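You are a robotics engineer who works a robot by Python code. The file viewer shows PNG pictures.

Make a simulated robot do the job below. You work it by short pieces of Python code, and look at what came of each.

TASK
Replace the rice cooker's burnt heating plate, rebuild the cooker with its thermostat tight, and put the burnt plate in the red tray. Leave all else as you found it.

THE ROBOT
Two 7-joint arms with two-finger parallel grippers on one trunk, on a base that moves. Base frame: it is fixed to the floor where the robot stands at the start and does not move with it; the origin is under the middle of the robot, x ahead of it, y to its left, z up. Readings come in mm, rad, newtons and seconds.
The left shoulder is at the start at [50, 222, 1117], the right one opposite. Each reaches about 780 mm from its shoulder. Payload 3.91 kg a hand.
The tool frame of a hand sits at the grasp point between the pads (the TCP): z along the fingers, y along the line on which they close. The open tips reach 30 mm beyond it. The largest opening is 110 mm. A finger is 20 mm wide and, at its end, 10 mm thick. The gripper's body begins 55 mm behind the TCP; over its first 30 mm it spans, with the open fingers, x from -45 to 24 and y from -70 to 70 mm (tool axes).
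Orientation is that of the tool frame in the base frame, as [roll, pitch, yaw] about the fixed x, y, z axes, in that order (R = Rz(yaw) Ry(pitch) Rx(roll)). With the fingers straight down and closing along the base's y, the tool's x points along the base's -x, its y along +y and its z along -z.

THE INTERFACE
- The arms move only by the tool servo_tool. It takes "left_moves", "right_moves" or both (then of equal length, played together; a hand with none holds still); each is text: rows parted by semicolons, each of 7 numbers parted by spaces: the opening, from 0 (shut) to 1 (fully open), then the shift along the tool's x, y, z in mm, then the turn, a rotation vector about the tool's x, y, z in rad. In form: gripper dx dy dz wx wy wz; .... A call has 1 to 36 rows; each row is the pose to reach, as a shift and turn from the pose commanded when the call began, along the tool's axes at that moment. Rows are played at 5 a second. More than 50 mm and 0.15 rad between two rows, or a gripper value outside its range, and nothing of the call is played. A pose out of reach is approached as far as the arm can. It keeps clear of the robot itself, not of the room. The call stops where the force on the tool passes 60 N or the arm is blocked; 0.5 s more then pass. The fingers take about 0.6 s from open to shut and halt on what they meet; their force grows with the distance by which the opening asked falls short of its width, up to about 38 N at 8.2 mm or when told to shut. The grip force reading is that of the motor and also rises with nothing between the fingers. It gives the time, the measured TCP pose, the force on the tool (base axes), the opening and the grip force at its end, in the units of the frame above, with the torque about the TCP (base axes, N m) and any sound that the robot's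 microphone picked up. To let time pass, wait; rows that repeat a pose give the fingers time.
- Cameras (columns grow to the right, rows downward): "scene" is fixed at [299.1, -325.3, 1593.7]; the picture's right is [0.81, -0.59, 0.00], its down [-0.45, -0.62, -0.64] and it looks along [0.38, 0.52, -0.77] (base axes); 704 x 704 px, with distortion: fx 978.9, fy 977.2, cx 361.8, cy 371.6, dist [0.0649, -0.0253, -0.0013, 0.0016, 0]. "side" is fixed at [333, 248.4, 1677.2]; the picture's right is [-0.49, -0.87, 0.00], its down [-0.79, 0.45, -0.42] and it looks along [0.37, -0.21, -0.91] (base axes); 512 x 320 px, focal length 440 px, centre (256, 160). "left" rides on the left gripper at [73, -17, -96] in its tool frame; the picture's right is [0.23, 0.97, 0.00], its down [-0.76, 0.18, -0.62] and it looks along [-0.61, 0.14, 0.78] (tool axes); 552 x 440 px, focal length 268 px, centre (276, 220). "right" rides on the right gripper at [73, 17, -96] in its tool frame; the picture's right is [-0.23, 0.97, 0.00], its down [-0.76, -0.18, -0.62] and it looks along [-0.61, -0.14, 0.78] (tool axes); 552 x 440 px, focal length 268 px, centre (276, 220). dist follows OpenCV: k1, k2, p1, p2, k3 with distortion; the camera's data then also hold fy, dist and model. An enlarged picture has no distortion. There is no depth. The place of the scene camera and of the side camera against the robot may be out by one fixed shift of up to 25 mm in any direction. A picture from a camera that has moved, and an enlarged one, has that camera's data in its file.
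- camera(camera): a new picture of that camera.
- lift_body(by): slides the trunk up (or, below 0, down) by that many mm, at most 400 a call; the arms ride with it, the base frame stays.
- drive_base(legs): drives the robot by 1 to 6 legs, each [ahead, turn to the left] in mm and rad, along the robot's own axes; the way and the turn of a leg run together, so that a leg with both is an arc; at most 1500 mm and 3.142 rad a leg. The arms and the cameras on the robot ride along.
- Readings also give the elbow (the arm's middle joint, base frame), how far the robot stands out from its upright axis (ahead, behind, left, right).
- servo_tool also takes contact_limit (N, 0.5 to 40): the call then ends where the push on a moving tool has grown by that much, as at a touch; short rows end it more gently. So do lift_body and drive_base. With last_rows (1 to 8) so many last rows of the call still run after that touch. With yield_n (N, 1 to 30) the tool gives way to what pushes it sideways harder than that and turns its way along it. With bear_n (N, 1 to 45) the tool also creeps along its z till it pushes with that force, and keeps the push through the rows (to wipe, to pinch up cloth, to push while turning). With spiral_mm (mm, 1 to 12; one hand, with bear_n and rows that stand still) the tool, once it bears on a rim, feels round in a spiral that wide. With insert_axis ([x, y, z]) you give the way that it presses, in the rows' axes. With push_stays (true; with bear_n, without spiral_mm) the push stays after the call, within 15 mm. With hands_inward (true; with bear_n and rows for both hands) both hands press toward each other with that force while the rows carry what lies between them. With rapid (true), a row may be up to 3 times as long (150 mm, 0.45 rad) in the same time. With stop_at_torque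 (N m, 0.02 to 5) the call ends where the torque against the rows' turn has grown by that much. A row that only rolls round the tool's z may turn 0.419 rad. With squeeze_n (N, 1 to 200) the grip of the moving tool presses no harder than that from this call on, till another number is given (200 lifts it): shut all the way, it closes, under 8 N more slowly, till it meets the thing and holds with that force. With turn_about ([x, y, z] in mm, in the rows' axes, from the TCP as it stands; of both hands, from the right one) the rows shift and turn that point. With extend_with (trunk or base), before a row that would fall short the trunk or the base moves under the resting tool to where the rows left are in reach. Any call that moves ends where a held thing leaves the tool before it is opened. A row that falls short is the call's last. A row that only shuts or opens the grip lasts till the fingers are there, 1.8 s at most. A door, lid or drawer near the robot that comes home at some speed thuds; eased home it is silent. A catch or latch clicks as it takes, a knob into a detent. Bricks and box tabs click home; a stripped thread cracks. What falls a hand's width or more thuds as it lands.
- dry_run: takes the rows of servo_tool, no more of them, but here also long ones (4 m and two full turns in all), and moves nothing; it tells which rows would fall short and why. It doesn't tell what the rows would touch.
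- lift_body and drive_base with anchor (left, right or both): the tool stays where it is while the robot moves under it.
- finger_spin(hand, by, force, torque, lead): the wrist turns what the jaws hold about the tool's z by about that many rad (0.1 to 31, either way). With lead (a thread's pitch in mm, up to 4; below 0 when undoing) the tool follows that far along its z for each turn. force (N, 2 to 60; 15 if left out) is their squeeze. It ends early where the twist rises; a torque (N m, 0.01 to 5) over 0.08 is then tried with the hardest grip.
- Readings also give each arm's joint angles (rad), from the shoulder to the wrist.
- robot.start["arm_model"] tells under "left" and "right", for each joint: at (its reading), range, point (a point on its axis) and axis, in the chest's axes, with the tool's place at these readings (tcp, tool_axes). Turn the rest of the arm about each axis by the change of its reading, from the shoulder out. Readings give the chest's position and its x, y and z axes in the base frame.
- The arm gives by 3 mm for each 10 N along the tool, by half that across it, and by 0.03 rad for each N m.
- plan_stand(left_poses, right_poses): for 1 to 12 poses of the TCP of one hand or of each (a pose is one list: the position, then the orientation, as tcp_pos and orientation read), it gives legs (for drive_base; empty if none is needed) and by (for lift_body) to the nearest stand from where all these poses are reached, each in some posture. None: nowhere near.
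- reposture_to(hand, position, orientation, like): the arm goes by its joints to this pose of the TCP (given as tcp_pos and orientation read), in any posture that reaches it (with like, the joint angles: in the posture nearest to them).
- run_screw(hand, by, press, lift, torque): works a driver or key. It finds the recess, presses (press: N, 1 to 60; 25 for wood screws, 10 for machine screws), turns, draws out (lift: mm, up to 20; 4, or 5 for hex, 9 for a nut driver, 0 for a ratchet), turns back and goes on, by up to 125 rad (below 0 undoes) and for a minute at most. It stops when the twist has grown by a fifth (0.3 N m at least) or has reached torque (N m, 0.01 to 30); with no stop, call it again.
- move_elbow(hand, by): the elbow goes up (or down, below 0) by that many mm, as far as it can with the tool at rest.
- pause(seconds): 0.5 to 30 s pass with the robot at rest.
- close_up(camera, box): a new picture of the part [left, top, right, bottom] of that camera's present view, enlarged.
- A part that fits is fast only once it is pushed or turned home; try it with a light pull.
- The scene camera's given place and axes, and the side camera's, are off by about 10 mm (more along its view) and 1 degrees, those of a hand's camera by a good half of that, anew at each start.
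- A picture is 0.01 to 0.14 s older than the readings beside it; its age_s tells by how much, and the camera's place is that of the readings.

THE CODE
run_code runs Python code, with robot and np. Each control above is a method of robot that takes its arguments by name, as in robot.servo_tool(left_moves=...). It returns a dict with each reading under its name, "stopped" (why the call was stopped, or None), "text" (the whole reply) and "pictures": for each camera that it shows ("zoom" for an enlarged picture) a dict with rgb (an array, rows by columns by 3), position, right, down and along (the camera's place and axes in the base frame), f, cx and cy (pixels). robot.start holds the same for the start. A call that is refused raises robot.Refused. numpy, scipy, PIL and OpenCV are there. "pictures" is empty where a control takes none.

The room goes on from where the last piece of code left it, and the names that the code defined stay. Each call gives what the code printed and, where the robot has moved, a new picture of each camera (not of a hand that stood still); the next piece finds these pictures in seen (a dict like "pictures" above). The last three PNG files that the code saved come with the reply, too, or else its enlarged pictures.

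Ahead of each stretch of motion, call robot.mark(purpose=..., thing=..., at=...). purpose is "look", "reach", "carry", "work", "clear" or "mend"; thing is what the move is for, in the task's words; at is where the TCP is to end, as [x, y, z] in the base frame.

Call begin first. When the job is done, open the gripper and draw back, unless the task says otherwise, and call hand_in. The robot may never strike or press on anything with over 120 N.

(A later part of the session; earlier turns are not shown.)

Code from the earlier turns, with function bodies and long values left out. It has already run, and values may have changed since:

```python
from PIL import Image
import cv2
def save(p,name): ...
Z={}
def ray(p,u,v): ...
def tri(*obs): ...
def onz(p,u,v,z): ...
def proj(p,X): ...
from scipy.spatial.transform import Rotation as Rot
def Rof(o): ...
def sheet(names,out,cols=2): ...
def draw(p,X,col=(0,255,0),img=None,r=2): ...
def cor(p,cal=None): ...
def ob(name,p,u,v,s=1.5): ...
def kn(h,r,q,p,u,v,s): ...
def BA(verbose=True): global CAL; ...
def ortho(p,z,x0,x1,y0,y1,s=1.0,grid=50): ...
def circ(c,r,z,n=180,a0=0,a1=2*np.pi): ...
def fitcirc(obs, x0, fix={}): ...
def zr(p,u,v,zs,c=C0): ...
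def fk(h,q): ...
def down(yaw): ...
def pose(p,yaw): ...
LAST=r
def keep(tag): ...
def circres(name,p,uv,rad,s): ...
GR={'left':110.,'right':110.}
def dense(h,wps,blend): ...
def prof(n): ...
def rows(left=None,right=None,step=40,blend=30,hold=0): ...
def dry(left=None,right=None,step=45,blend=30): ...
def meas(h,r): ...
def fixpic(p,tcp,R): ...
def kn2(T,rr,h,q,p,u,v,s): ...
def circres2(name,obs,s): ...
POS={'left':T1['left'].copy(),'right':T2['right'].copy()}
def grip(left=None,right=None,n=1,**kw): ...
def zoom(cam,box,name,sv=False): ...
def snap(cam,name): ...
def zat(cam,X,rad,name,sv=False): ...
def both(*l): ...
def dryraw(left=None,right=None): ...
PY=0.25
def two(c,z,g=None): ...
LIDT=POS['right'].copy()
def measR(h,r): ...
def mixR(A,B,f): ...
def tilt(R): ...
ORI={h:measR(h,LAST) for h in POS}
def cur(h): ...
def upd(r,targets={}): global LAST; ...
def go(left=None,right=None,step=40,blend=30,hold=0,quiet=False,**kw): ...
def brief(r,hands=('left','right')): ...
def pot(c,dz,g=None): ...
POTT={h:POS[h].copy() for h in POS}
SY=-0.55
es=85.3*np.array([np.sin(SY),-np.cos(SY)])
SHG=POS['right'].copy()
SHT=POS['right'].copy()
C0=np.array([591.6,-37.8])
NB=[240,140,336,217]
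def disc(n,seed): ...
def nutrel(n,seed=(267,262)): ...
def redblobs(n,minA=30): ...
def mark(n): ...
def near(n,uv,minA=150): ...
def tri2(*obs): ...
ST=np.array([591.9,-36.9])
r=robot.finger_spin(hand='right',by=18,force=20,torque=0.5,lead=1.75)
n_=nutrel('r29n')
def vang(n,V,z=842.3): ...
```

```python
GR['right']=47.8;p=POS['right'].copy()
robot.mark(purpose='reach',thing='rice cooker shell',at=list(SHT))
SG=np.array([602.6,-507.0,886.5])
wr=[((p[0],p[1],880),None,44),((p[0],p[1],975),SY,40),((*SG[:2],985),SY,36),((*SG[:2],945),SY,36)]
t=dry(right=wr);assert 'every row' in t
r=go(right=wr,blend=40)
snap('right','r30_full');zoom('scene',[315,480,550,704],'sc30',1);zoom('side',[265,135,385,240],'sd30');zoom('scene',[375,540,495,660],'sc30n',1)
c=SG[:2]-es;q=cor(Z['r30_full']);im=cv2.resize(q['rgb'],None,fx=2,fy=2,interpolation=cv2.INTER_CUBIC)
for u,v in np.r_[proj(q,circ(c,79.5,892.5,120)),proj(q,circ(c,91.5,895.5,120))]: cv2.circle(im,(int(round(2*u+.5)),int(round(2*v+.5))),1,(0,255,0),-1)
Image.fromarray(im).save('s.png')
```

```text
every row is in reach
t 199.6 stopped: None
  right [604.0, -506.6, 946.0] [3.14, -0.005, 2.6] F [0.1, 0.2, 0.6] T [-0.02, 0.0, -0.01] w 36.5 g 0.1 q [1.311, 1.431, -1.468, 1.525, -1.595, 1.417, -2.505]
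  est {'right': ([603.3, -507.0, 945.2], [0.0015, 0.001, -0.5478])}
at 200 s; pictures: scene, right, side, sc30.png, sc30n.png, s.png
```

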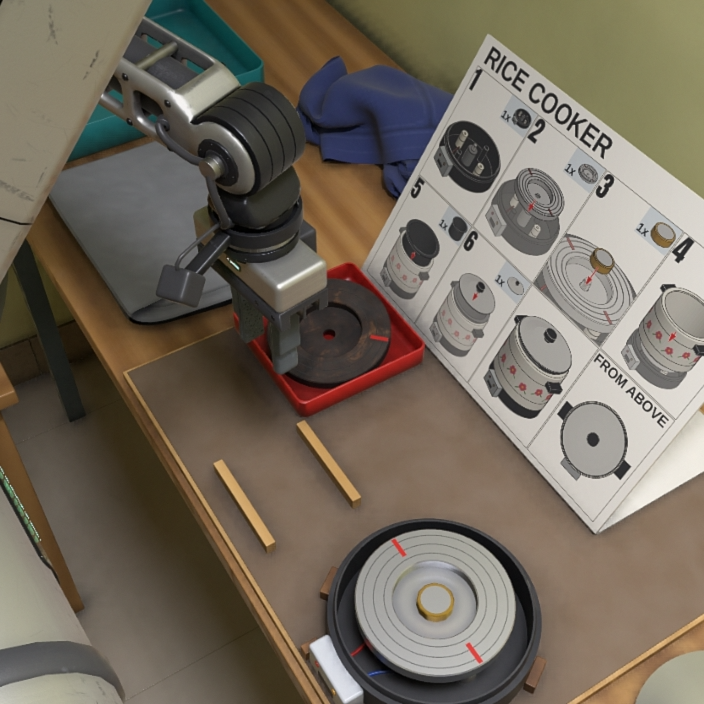

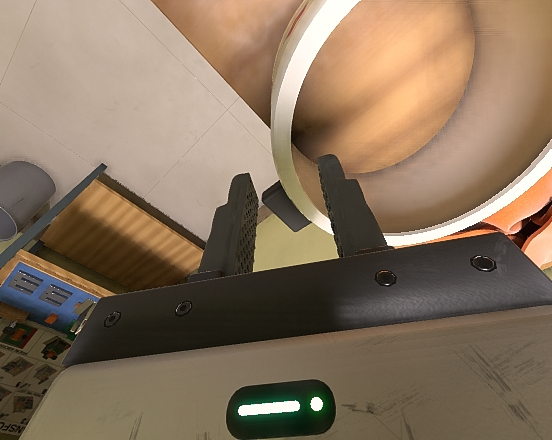

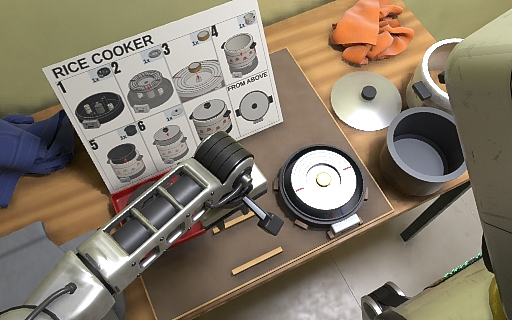

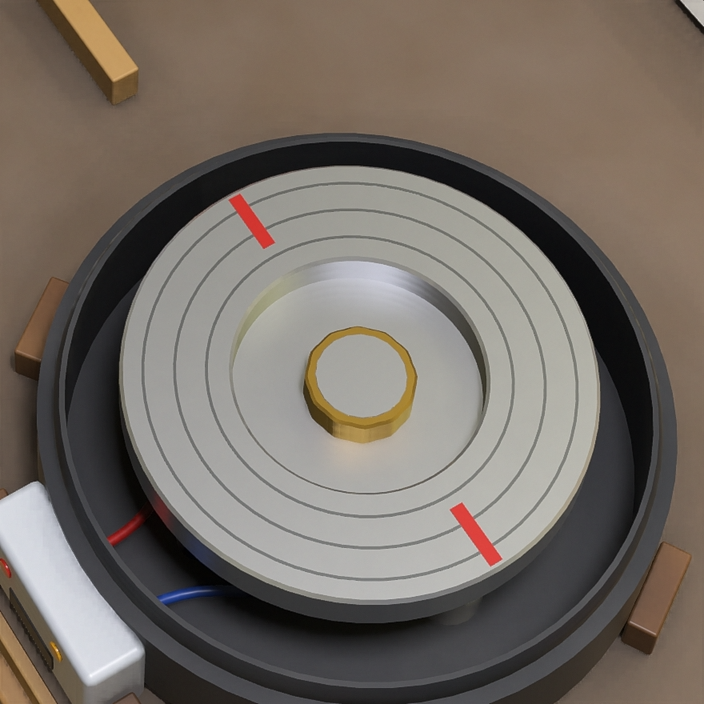

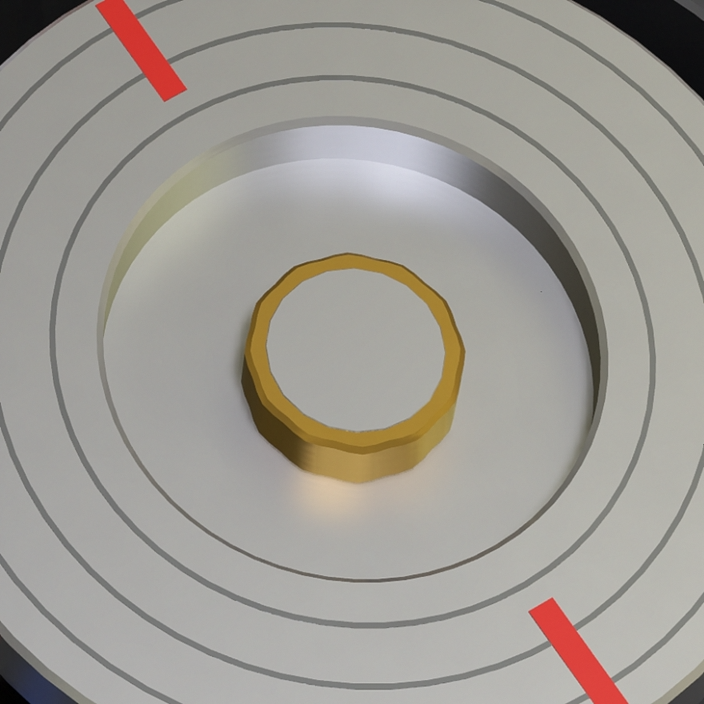

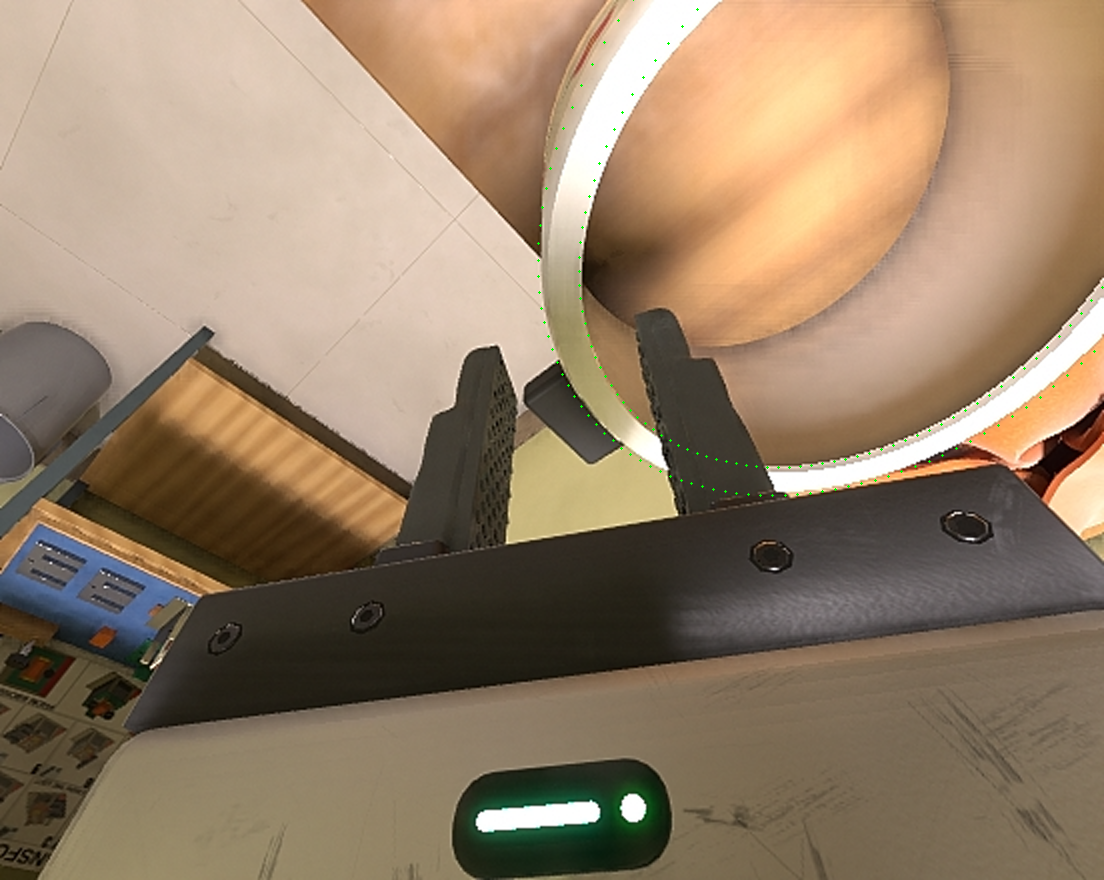

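```python
CB2=onz(cor(Z['sc30n']),356,350,843.3)-onz(cor(Z['sc8n']),353,346,843.3)+np.r_[591.5,-37.8,0];print(CB2)
r=go(right=[(SG,SY,32)],step=22)
assert not r['stopped']
r=grip(right=0)
assert 8<LAST['right_width']<14
robot.mark(purpose='carry',thing='rice cooker shell',at=list(SHG))
tg=SHG+[-0.5,-0.3,0]
wr=[((*SG[:2],1035),SY,None),((*tg[:2],1038),SY,None),((*tg[:2],962),SY,None)]
t=dry(right=wr);assert 'every row' in t
r=go(right=wr,step=32,blend=40)
snap('right','r31_full');zoom('right',[290,0,552,209],'r31',1);zoom('scene',[290,414,580,704],'sc31',1);zoom('side',[265,105,395,245],'sd31');zoom('left',[0,0,220,176],'l31');sheet(['sd31','l31'],'s.png')
```

```text
[591.471 -38.55    0.   ]
t 200.8 stopped: None
  right [602.8, -508.0, 886.7] [3.139, 0.001, 2.592] F [-1.0, -1.1, -0.4] T [0.02, 0.01, 0.01] w 32.3 g 0.1 q [1.285, 1.389, -1.63, 1.471, -1.588, 1.225, -2.505]
  est {'right': ([602.7, -507.4, 886.1], [0.0005, -0.0007, -0.5505])}
t 201.4 stopped: None
  right [603.1, -507.6, 886.8] [-3.134, 0.0, 2.592] F [-0.3, -0.9, 0.3] T [-0.11, 0.08, 0.04] w 10.5 g 38.5 q [1.286, 1.384, -1.63, 1.473, -1.597, 1.234, -2.498]
every row is in reach
t 206.3 stopped: None
  right [544.0, -112.6, 962.6] [-3.134, 0.003, 2.591] F [0.7, 0.3, -3.7] T [-0.25, 0.16, 0.02] w 10.6 g 38.2 q [1.45, 0.682, -1.592, 2.171, -1.7, 1.55, -1.101]
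  est {'right': ([545.3, -111.5, 962.3], [-0.0022, 0.0012, -0.5501])}
at 206 s; pictures: scene, right, side, r31.png, sc31.png, s.png
```

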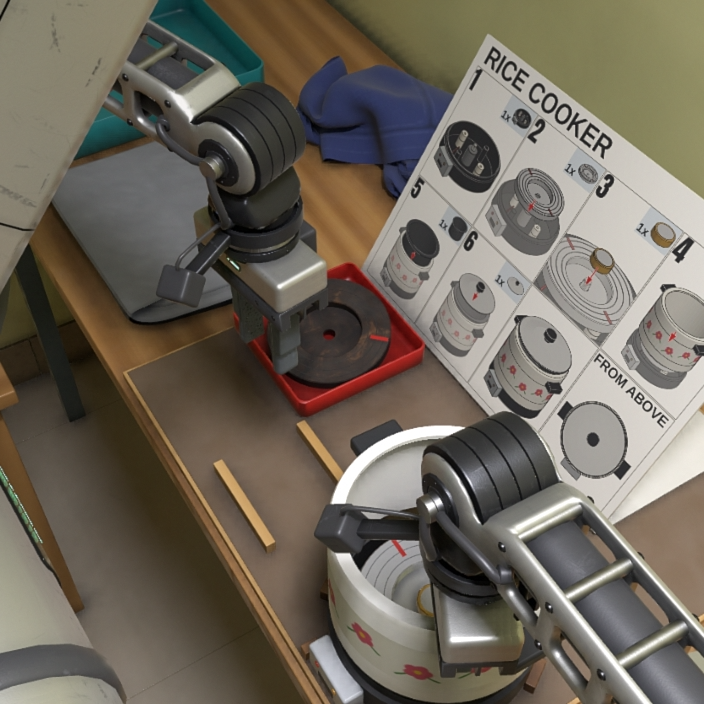

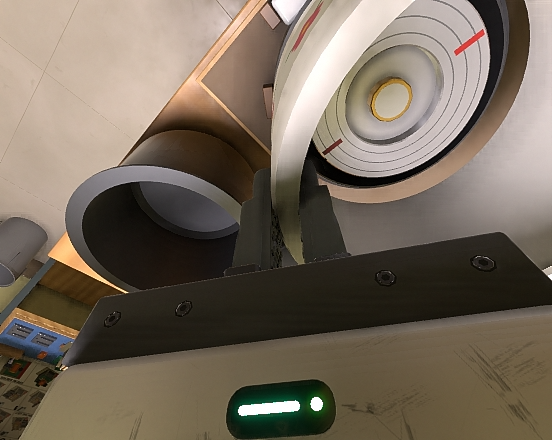

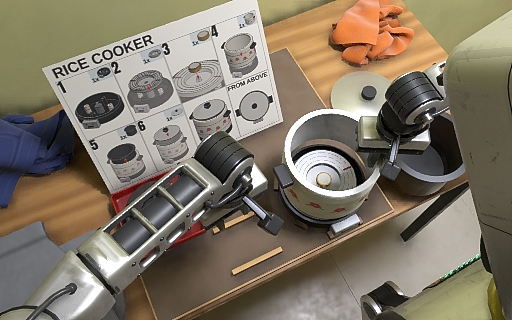

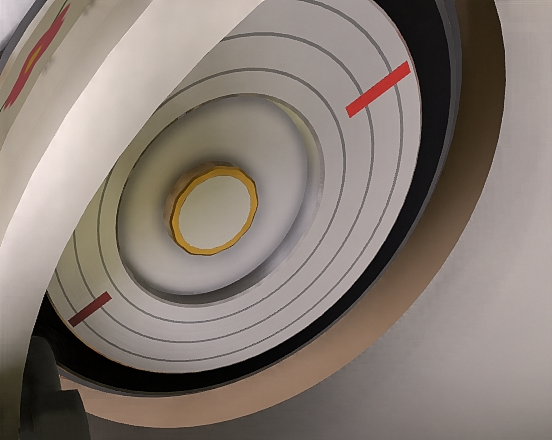

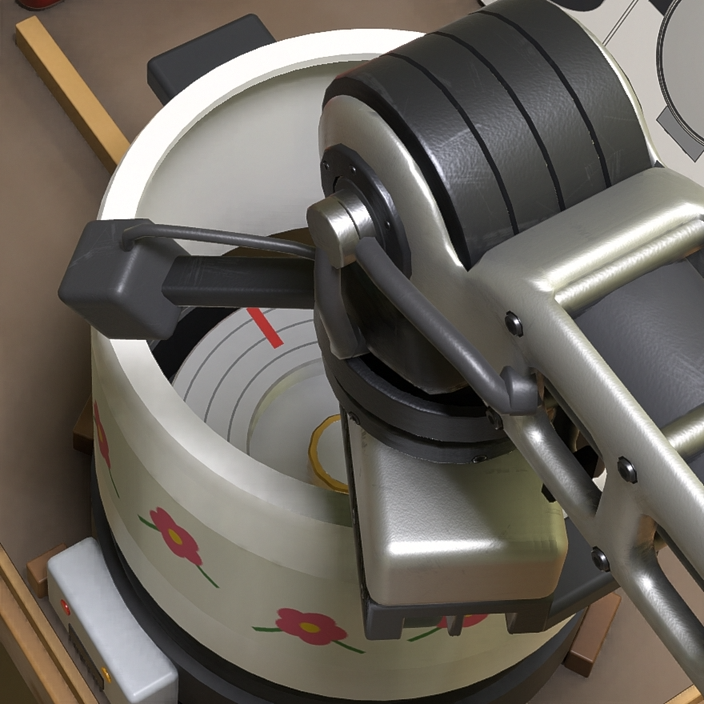

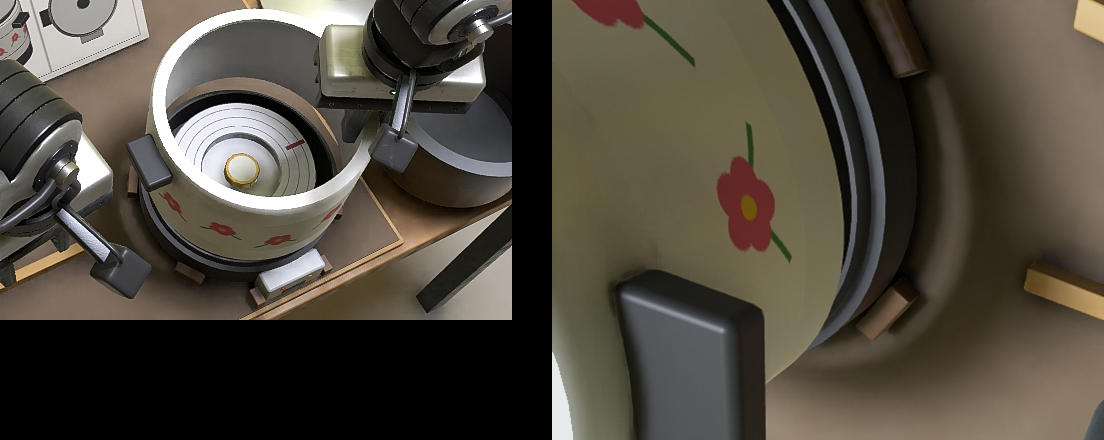

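```python
from scipy.ndimage import map_coordinates,gaussian_filter
def snapedge(n,uv,c,z,w=4):
    q=cor(Z[n]);g=gaussian_filter(Z[n]['rgb'].astype(float),(0.8,0.8,0));out=[]
    for u,v in uv:
        X=onz(q,u,v,z);t=np.array([-(X[1]-c[1]),X[0]-c[0],0]);t/=np.linalg.norm(t)
        tt=proj(q,X+t)[0]-proj(q,X)[0];tt/=np.linalg.norm(tt);nn=np.array([-tt[1],tt[0]])
        s=np.arange(-w,w+.01,0.25)
        pr=sum(np.stack([map_coordinates(g[...,k],[v+s*nn[1]+o*tt[1],u+s*nn[0]+o*tt[0]],order=1,mode='nearest') for k in range(3)],1) for o in(-2,0,2))
        i=np.argmax(np.linalg.norm(np.gradient(pr,axis=0),axis=1));out.append((u+s[i]*nn[0],v+s[i]*nn[1]))
    return (n,out)
zb=851.5
oin=snapedge('r31',[(495,5),(505,80),(490,185),(440,285),(350,372),(250,417),(170,428),(90,417)],C0,zb,7)
oin2=snapedge('sd31',[(180,98),(225,78),(280,85),(325,120),(341,160)],C0,zb,3)
oout=[snapedge('sc31',[(130,565),(200,645),(300,692),(400,700),(500,675),(565,620)],C0,zb,7),snapedge('l31',[(222,4),(262,85),(287,180),(291,240),(278,305),(245,360)],C0,zb,5),snapedge('sd31',[(160,212),(200,247),(250,261),(300,250)],C0,zb,3)]
print('outer',fitcirc(oout,[*C0,92.5,zb]),fitcirc(oout,[*C0,92.5,zb],{3:zb}),fitcirc(oout,[*C0,92.5,zb],{2:92.5}))
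print('inner',fitcirc([oin],[*C0,88,zb],{3:zb}),fitcirc([oin,oin2],[*C0,88,zb]),fitcirc([oin,oin2],[*C0,88,zb],{3:zb}))
print('nut by right cam',onz(cor(Z['r31']),215,212,843.3))
ref=[snapedge('l4_seam',[(60,184),(130,159),(200,152),(270,160)],C0,822),snapedge('sd_panel',[(40,168),(100,188),(160,192)],C0,822),snapedge('l_cook',[(100,187),(170,172)],C0,822),snapedge('r_cook',[(97,300),(130,245),(175,210)],C0,822),snapedge('sc_cook',[(190,678),(230,699),(490,690)],C0,822,6),snapedge('l5_full',[(110,35),(134,80),(139,125)],C0,822,4)]
print('ref outer',fitcirc(ref,[*C0,92.5,822]),fitcirc(ref,[*C0,92.5,822],{0:591.4,1:-37.8}))
top=[snapedge('sc31',[(350,29),(230,62),(150,128),(110,195)],C0,971,5),snapedge('sd31',[(255,9),(190,33),(152,95)],C0,971,3)]
print('top',fitcirc(top,[*C0,90,971]),fitcirc([snapedge('sd5',[(250,37),(119,150),(170,60)],C0,941,3),snapedge('sc5',[(330,78),(230,101)],C0,941,4)],[*C0,91,941]))
print('handle',tri((cor(Z['sc31']),148,61),(cor(Z['sd31']),148,183),(cor(Z['l31']),183,320)),tri((cor(Z['sc_cook']),133,113),(cor(Z['sd_cook']),157,202)))
```

```text
outer (array([592.9, -39.9,  92.3, 853.4]), 0.35) (array([593.2, -40. ,  91.8, 851.5]), 0.4) (array([592.8, -39.9,  92.5, 853.9]), 0.36)
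inner (array([594.8, -40.8,  88.4, 851.5]), 0.61) (array([593.8, -40.8,  87.1, 853.9]), 0.56) (array([594.3, -40.7,  88.3, 851.5]), 0.71)
nut by right cam [591.998 -39.034 843.3  ]
ref outer (array([591.2, -37.6,  91.3, 822.3]), 2.94) (array([591.4, -37.8,  91.5, 822.5]), 2.98)
top (array([592. , -40. ,  90.3, 970.2]), 0.07) (array([592.1, -37.5,  89.4, 941.3]), 0.17)
handle (array([581.7,  74. , 953.5]), [1.1, 2.8, 2.0]) (array([574.6,  74.1, 929.4]), [0.0, 0.0])
at 206 s; pictures: none, as the robot has not moved
```

```python
a0=onz(cor(Z['sc_cook']),133,113,929.4);b0=onz(cor(Z['sc_cook']),308,664,885.4)
a1=onz(cor(Z['sc31']),148,61,929.4+29.5);b1=onz(cor(Z['sc31']),311,627,885.4+29.5)
ang=lambda v:np.arctan2(v[1],v[0])
dy=ang(a0-b0)-ang(a1-b1);print(a1-a0,b1-b0,dy)
cs=np.array([593.1,-40.1]);cb=np.array([591.5,-38.6])
R2_=Rot.from_euler('z',dy).as_matrix()[:2,:2]
tg=cb+R2_@(POS['right'][:2]-cs);print(tg)
Rt=Rot.from_euler('z',dy).as_matrix()@ORI['right']
assert abs(dy)<0.06
r=go(right=[((*tg,950),Rt,None)],step=6)
r=go(right=[((*tg,925),Rt,None)],step=2.5,contact_limit=10)
zoom('right',[290,0,552,209],'r32',1);zoom('scene',[290,414,580,704],'sc32',1);zoom('side',[265,105,395,245],'sd32');zoom('left',[0,0,220,176],'l32');sheet(['sd32','l32'],'s.png')
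```

```text
[ 4.324 -2.391 29.5  ] [-1.155 -0.115 29.5  ] 0.03187285086536007
[ 546.003 -111.465]
t 207.4 stopped: None
  right [545.4, -112.0, 950.1] [3.141, 0.002, 2.624] F [-0.3, -0.4, -4.0] T [-0.24, 0.19, -0.01] w 10.6 g 37.9 q [1.426, 0.688, -1.611, 2.164, -1.74, 1.525, -1.141]
  est {'right': ([546.0, -111.9, 950.1], [-0.0018, 0.0, -0.5187])}
t 210.3 stopped: stopped in row 12 (right hand): the force on the tool changed by as much as was asked; the commanded pose now lies on the row's line, as far along as the tool got
  right [547.7, -110.7, 932.9] [3.141, 0.002, 2.624] F [1.0, 1.1, -2.1] T [-0.26, 0.12, 0.0] w 10.6 g 38.1 q [1.391, 0.682, -1.635, 2.149, -1.787, 1.499, -1.145]
  est {'right': ([546.7, -111.5, 933.3], [-0.0014, 0.0001, -0.5184])}
at 210 s; pictures: scene, right, side, r32.png, sc32.png, s.png
```

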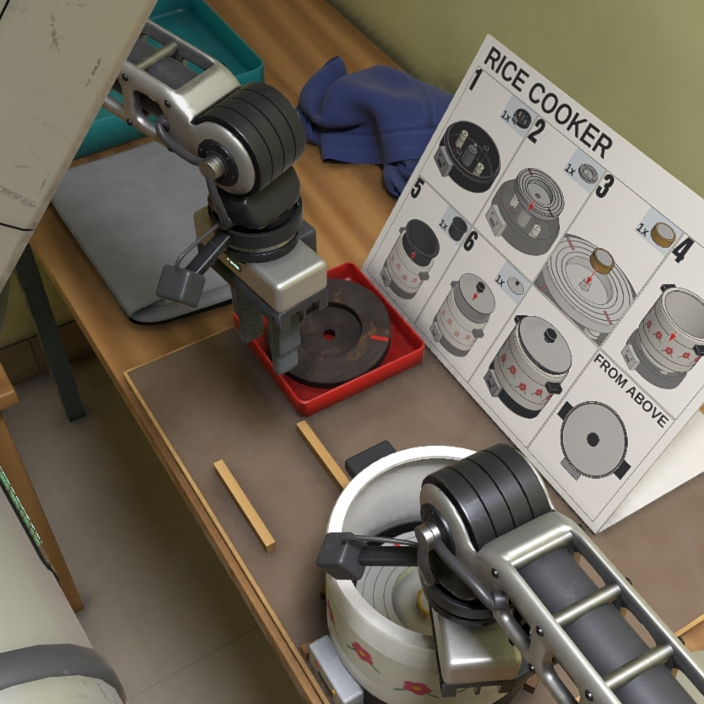

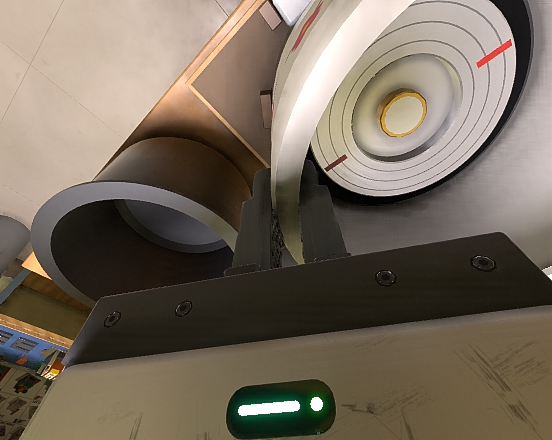

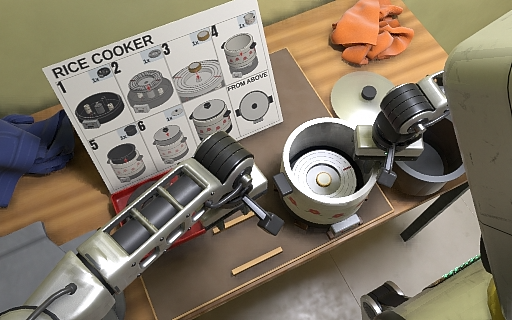

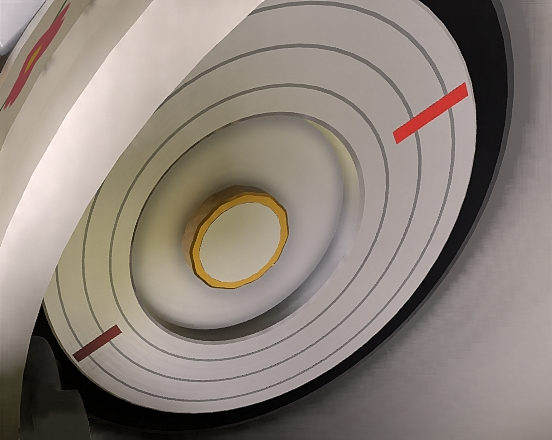

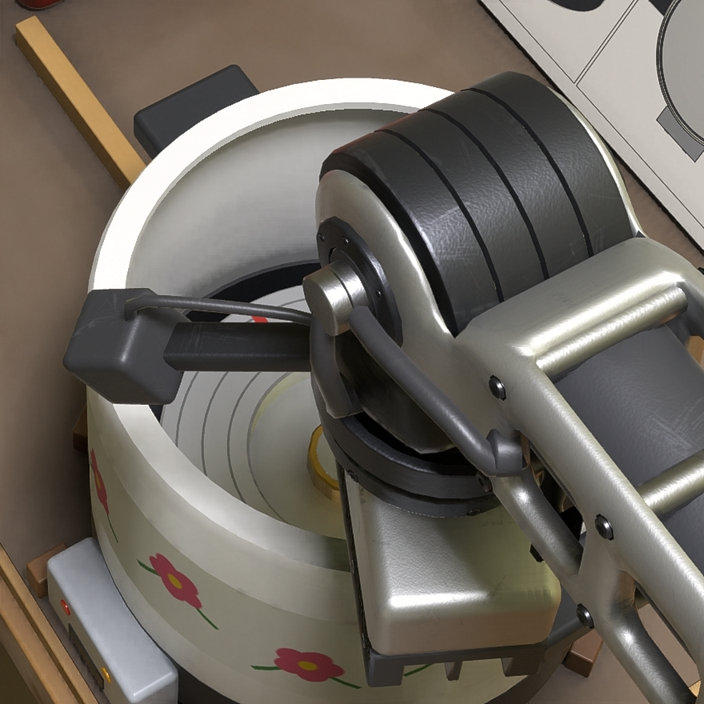

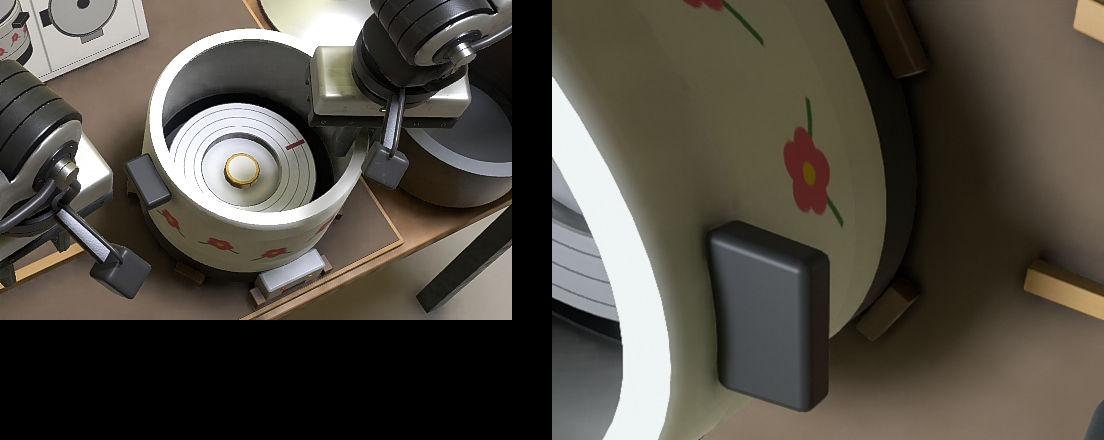

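```python
p=POS['right'].copy()
robot.mark(purpose='clear',thing='rice cooker shell',at=[p[0],p[1],1005])
r=grip(right=32)
def play(left,right,step=40,blend=30):
    D={h:dense(h,w,blend) for h,w in(('left',left),('right',right))}
    f=np.linspace(0,1,40);P={h:np.stack([np.interp(f*d[1][-1],d[1],d[0][:,k]) for k in range(3)],1) for h,d in D.items()}
    return np.linalg.norm((P['left']-P['right'])[:,:2],axis=1).round(0),P
wl=[((*POTT['left'][:2],1055),PY,32),((*POTT['left'][:2],932),PY,30)]
wr=[((p[0],p[1],1005),None,32),((*POTT['right'][:2],1005),PY-0.2,32),((*POTT['right'][:2],932),PY,30)]
s,P=play(wl,wr);print(s)
t=dry(left=wl,right=wr);assert 'every row' in t and s.min()>155
robot.mark(purpose='reach',thing='rice cooker pot',at=list(POTT['right']))
r=go(left=wl,right=wr,blend=30)
PC=(POTT['left']+POTT['right'])[:2]/2;zf=953.5-66.2
zat('left',[*POTT['left'][:2],zf],45,'l33');zat('right',[*POTT['right'][:2],zf],45,'r33')
ims=[]
for n in('l33','r33'):
    q=cor(Z[n]);im=draw(q,circ(PC,88,zf),r=1);im=draw(q,circ(PC,75,zf),img=im,r=1);ims.append(im)
sheet(ims,'s.png')
```

```text
t 210.8 stopped: None
  right [547.9, -110.6, 933.1] [3.141, 0.002, 2.624] F [-0.4, -1.0, -0.1] T [0.03, -0.04, -0.02] w 31.5 g 0.1 q [1.391, 0.681, -1.635, 2.147, -1.787, 1.501, -1.145]
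[295. 283. 271. 259. 247. 237. 230. 226. 222. 219. 216. 212. 209. 206. 203. 199. 196. 193. 190. 187. 184. 181. 178. 175. 172. 169. 166. 163. 161.
 158. 156. 158. 161. 162. 162. 162. 162. 162. 162. 162.]
every row is in reach
t 214.4 stopped: None
  left [518.9, -180.2, 931.6] [-3.141, -0.002, -2.894] F [0.3, 0.7, 0.3] T [-0.01, -0.01, 0.01] w 31.1 g 0.0 q [1.58, -0.354, -1.824, 1.342, -1.499, 1.321, -1.206]
  right [559.0, -334.7, 930.1] [3.141, -0.006, -2.892] F [-0.5, -0.1, 0.1] T [0.02, 0.03, 0.0] w 31.5 g 0.0 q [1.314, 1.368, -1.546, 2.093, -1.73, 1.405, -2.655]
  est {'left': ([520.1, -179.7, 931.8], [-0.0006, 0.0012, 0.2495]), 'right': ([560.3, -335.7, 931.7], [-0.0008, 0.0013, 0.2499])}
at 214 s; pictures: scene, right, left, side, s.png
```

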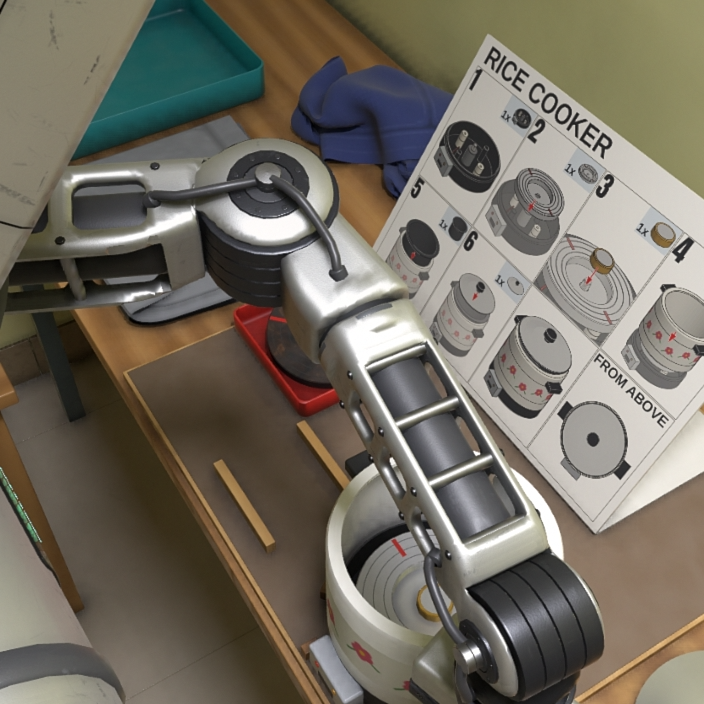

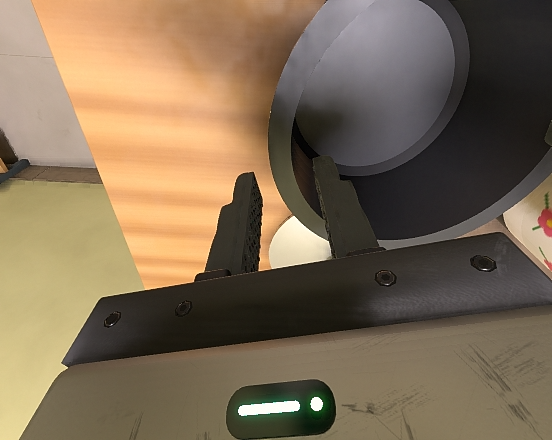

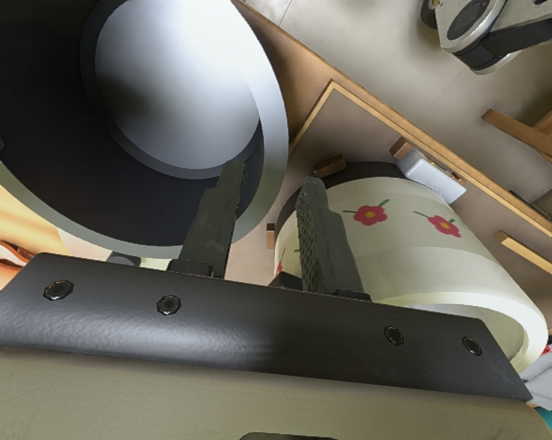

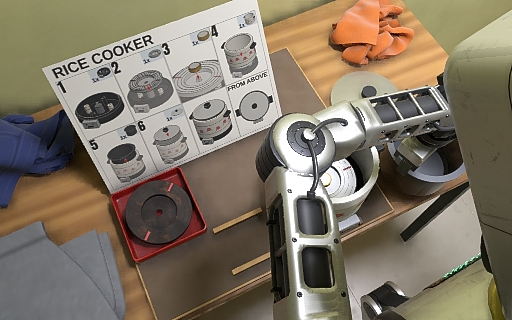

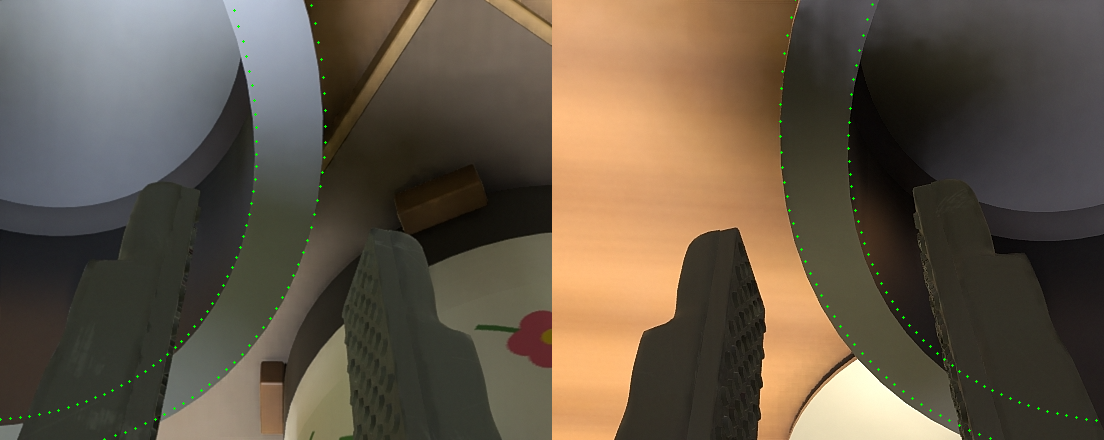

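```python
r=go(**both(two(PC,909.3,28)),step=12)
assert not r['stopped']
r=grip(left=0,right=0)
assert all(12<LAST[h+'_width']<15 for h in POS)
POTG2={h:POS[h].copy() for h in POS}
def pot2(c,dz,g=None):
    d=np.r_[np.array(c)-PC,dz+66.2];return (POTG2['left']+d,PY,g),(POTG2['right']+d,PY,g)
CS=np.array([591.4,-38.4])
robot.mark(purpose='carry',thing='rice cooker pot',at=list(pot2(CS,0)[1][0]))
w=both(pot2(PC,124),pot2(CS,124),pot2(CS,108))
t=dry(**w);assert 'every row' in t
r=go(**w,step=25,blend=30)
zoom('scene',[290,380,614,704],'sc34',1);zoom('side',[265,105,395,245],'sd34',1)
```

```text
t 215.3 stopped: None
  left [519.3, -178.3, 908.7] [-3.141, -0.002, -2.894] F [-0.2, -0.4, -0.5] T [0.0, 0.0, 0.0] w 28.0 g 0.1 q [1.539, -0.361, -1.866, 1.323, -1.525, 1.286, -1.211]
  right [559.7, -335.2, 907.8] [-3.14, -0.006, -2.895] F [0.1, 0.4, -0.8] T [0.02, -0.03, 0.0] w 28.5 g 0.1 q [1.267, 1.351, -1.571, 2.065, -1.77, 1.347, -2.655]
  est {'left': ([520.2, -178.9, 909.2], [-0.0006, 0.0013, 0.2492]), 'right': ([560.5, -336.4, 909.0], [-0.0004, 0.0019, 0.2493])}
t 215.9 stopped: None
  left [519.4, -178.5, 908.9] [3.14, -0.001, -2.888] F [-0.8, -0.3, 0.0] T [-0.01, -0.03, 0.21] w 13.7 g 38.3 q [1.541, -0.363, -1.868, 1.321, -1.527, 1.288, -1.204]
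  right [559.9, -335.1, 907.6] [3.141, -0.005, -2.902] F [0.3, 1.2, -0.5] T [0.11, 0.0, -0.28] w 13.5 g 37.9 q [1.267, 1.351, -1.571, 2.061, -1.768, 1.346, -2.649]
every row is in reach
t 220.2 stopped: None
  left [571.1, 40.2, 1083.6] [3.142, 0.001, -2.889] F [-1.4, -2.1, -1.9] T [-0.06, -0.13, 0.19] w 13.7 g 38.0 q [1.822, 0.428, -1.569, 1.927, -1.321, 1.59, -1.386]
  right [608.9, -116.0, 1082.0] [3.136, -0.001, -2.907] F [1.8, 3.3, -1.1] T [0.15, 0.18, -0.52] w 13.5 g 38.3 q [1.682, 0.634, -1.438, 1.897, -1.417, 1.726, -2.098]
  est {'left': ([571.2, 40.9, 1083.3], [-0.0001, -0.0004, 0.2509]), 'right': ([610.9, -116.4, 1082.6], [0.0043, 0.0027, 0.236])}
at 220 s; pictures: scene, right, left, side, sc34.png, sd34.png
```

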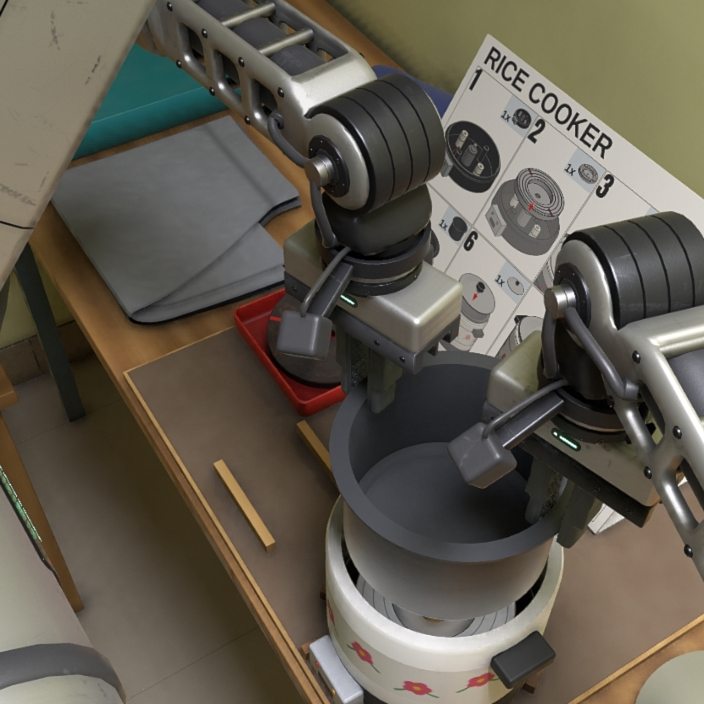

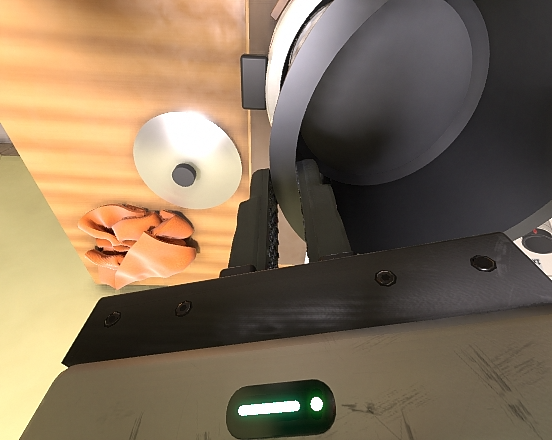

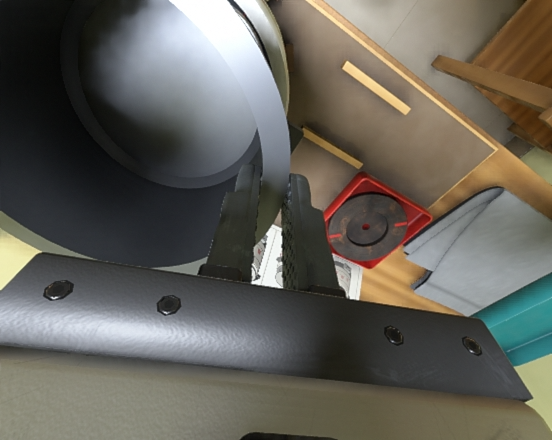

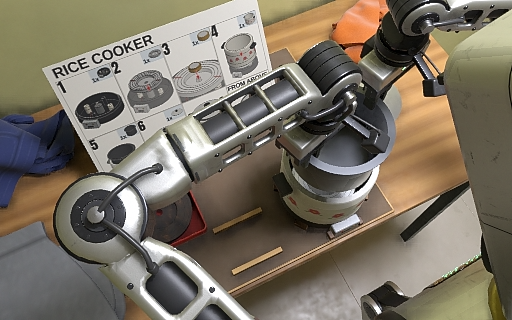

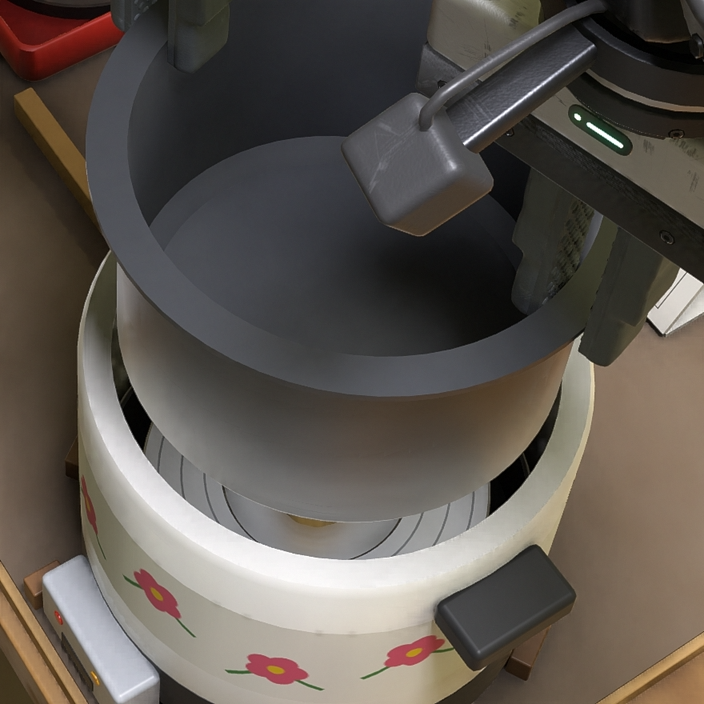

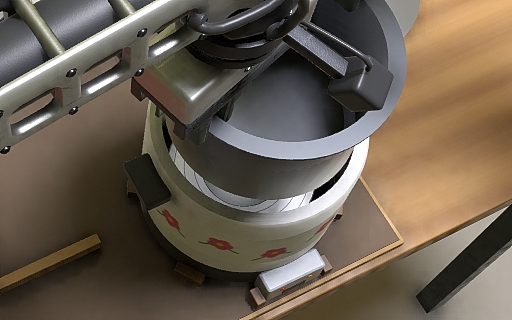

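```python
zf=953.5+108
fl=[snapedge('sc34',[(87,140),(110,245),(250,370),(390,395),(520,368)],CS,zf,4),snapedge('sd34',[(406,70),(380,130),(290,162),(240,157)],CS,zf,3)]
fi=[snapedge('sc34',[(128,140),(165,245),(260,327),(390,356),(490,338)],CS,zf,4)]
f1=fitcirc(fl,[*CS,88,zf]);f2=fitcirc(fi,[*CS,75,zf],{3:zf});print(f1,f2)
sh=[snapedge('sc34',[(112,370),(160,475),(250,540),(350,559),(450,535),(530,470)],CS,939,5)]
f3=fitcirc(sh,[*CS,79,939],{3:939});print(f3)
print(fitcirc([snapedge('sc5',[(124,320),(370,541),(200,481),(150,415),(280,526)],CS,939,5)],[*CS,79,939],{3:939}))
print('bottom',fitcirc([snapedge('sc34',[(140,405),(230,490),(350,521),(480,490),(540,425)],CS,959,6),snapedge('sd34',[(200,175),(260,198),(320,186)],CS,959,4)],[*CS,77,959]))
```

```text
(array([ 592.8,  -36.6,   88.9, 1061.7]), 2.0) (array([ 592.6,  -36.8,   75.4, 1061.5]), 0.1)
(array([592.2, -37.3,  80.2, 939. ]), 0.04)
(array([588.8, -37.6,  77.6, 939. ]), 0.96)
bottom (array([591.6, -37.8,  77.7, 963.5]), 0.37)
at 220 s; pictures: none, as the robot has not moved
```

```python
ORI['right']=down(0.253)
def both_dz(dz): return {h:[(POS[h]+[0,0,dz],None,None)] for h in('left','right')}
r=go(**both_dz(-100),step=5,contact_limit=8)
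if not r['stopped']:
    ORI['right']=down(0.253)
    r=go(**both_dz(-14),step=2.5,contact_limit=5)
zoom('scene',[290,414,580,704],'sc35',1)
```

```text
t 225.2 stopped: None
  left [570.1, 39.9, 982.8] [3.142, 0.001, -2.886] F [-0.9, -2.0, -0.4] T [-0.11, -0.07, 0.28] w 13.7 g 37.9 q [1.641, 0.421, -1.712, 1.962, -1.555, 1.442, -1.349]
  right [610.1, -116.7, 982.9] [3.138, 0.003, -2.902] F [1.8, 0.8, -1.3] T [0.12, 0.04, -0.48] w 13.5 g 37.8 q [1.497, 0.653, -1.553, 1.934, -1.635, 1.562, -2.1]
  est {'left': ([571.0, 40.7, 983.2], [-0.0002, -0.0006, 0.2526]), 'right': ([610.7, -116.4, 982.6], [0.0043, -0.0012, 0.238])}
t 227.1 stopped: stopped in row 7 (right hand): the force on the tool changed by as much as was asked; the commanded pose now lies on the row's line, as far along as the tool got
  left [570.5, 39.5, 974.2] [-3.141, 0.002, -2.882] F [-1.5, 0.1, -0.1] T [0.0, 0.04, 0.12] w 13.7 g 38.2 q [1.625, 0.421, -1.723, 1.958, -1.574, 1.429, -1.346]
  right [612.3, -116.8, 974.1] [3.136, 0.003, -2.902] F [0.3, 0.3, 0.6] T [-0.01, 0.06, -0.34] w 13.5 g 38.0 q [1.482, 0.651, -1.56, 1.927, -1.653, 1.548, -2.105]
  est {'left': ([571.0, 40.4, 974.8], [-0.0009, -0.0006, 0.2553]), 'right': ([612.1, -116.3, 974.7], [0.0065, -0.0027, 0.2385])}
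at 227 s; pictures: scene, right, left, side, sc35.png
```

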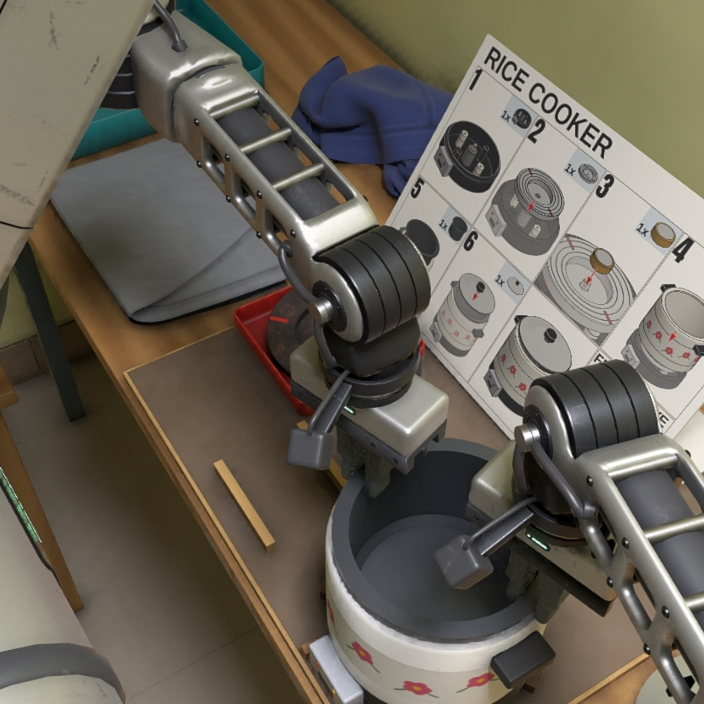

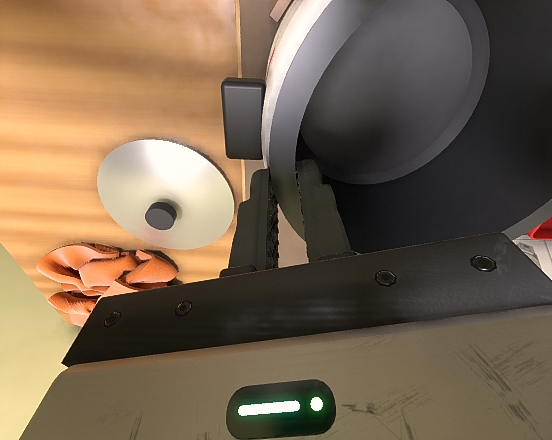

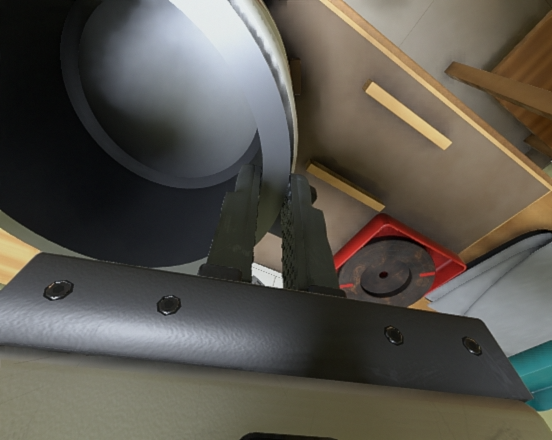

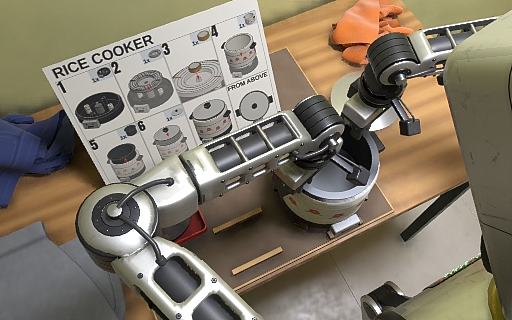

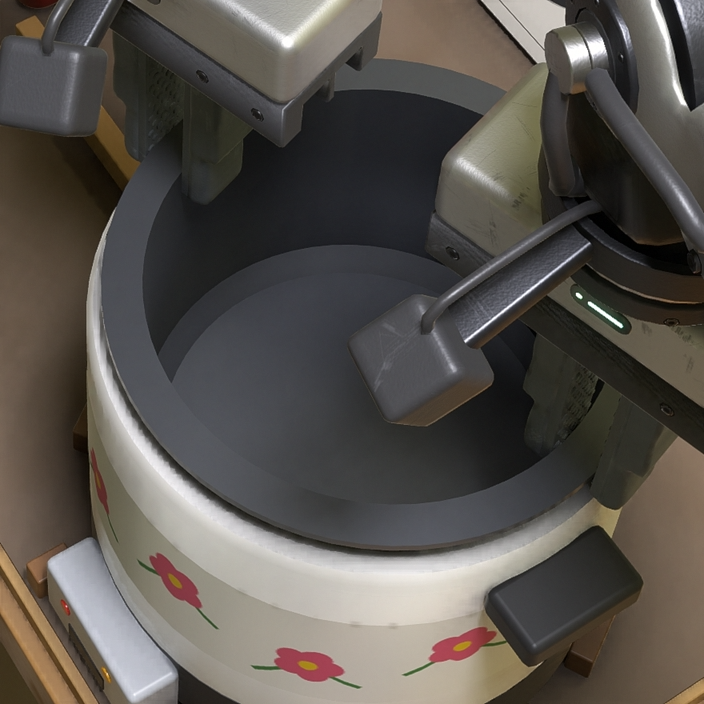

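```python
robot.mark(purpose='clear',thing='rice cooker pot',at=[520,220,1050])
r=grip(left=28,right=28)
for h in POS: ORI[h]=measR(h,LAST)
pl,pr=POS['left'].copy(),POS['right'].copy()
wl=[((*pl[:2],1040),None,28),((520,220,1050),0,60)]
wr=[((*pr[:2],1030),None,28),((*LIDT[:2],1010),0,52),((*LIDT[:2],868),0,52)]
t=dry(left=wl,right=wr);assert 'every row' in t
robot.mark(purpose='reach',thing='rice cooker lid',at=list(LIDT))
r=go(left=wl,right=wr,blend=40)
zk=990.9-168.4
zat('right',[*LIDT[:2],zk],35,'r36');q=cor(Z['r36']);Image.fromarray(draw(q,circ(LIDT,16.7,zk,48),r=1)).save('s.png')
zoom('scene',[290,414,580,704],'sc36',1);zoom('side',[265,105,395,215],'sd36',1)
```

```text
t 227.7 stopped: None
  left [570.6, 39.6, 974.2] [-3.139, 0.001, -2.89] F [0.3, -0.2, -0.2] T [0.0, 0.0, 0.02] w 27.7 g 0.1 q [1.625, 0.421, -1.723, 1.958, -1.576, 1.429, -1.353]
  right [610.9, -117.0, 974.9] [3.137, 0.003, -2.886] F [0.2, 0.3, -0.1] T [-0.02, 0.01, 0.01] w 28.5 g 0.0 q [1.482, 0.654, -1.562, 1.932, -1.653, 1.548, -2.121]
every row is in reach
t 230.6 stopped: None
  left [518.2, 221.9, 1050.0] [3.141, 0.0, 3.139] F [-0.2, 0.2, -0.5] T [-0.01, 0.02, 0.0] w 59.7 g 0.0 q [1.763, 1.138, -1.583, 2.349, -1.398, 1.63, -1.927]
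  right [735.9, -262.7, 865.9] [-3.138, 0.0, 3.135] F [0.9, 0.0, 0.9] T [0.0, 0.0, 0.04] w 52.6 g 0.0 q [1.292, 0.698, -1.573, 1.262, -1.726, 1.337, -2.557]
  est {'left': ([519.8, 220.5, 1050.1], [-0.0, 0.0003, -0.0009]), 'right': ([737.2, -262.8, 867.4], [-0.0016, 0.0001, -0.0013])}
at 231 s; pictures: scene, right, left, side, s.png, sc36.png, sd36.png
```

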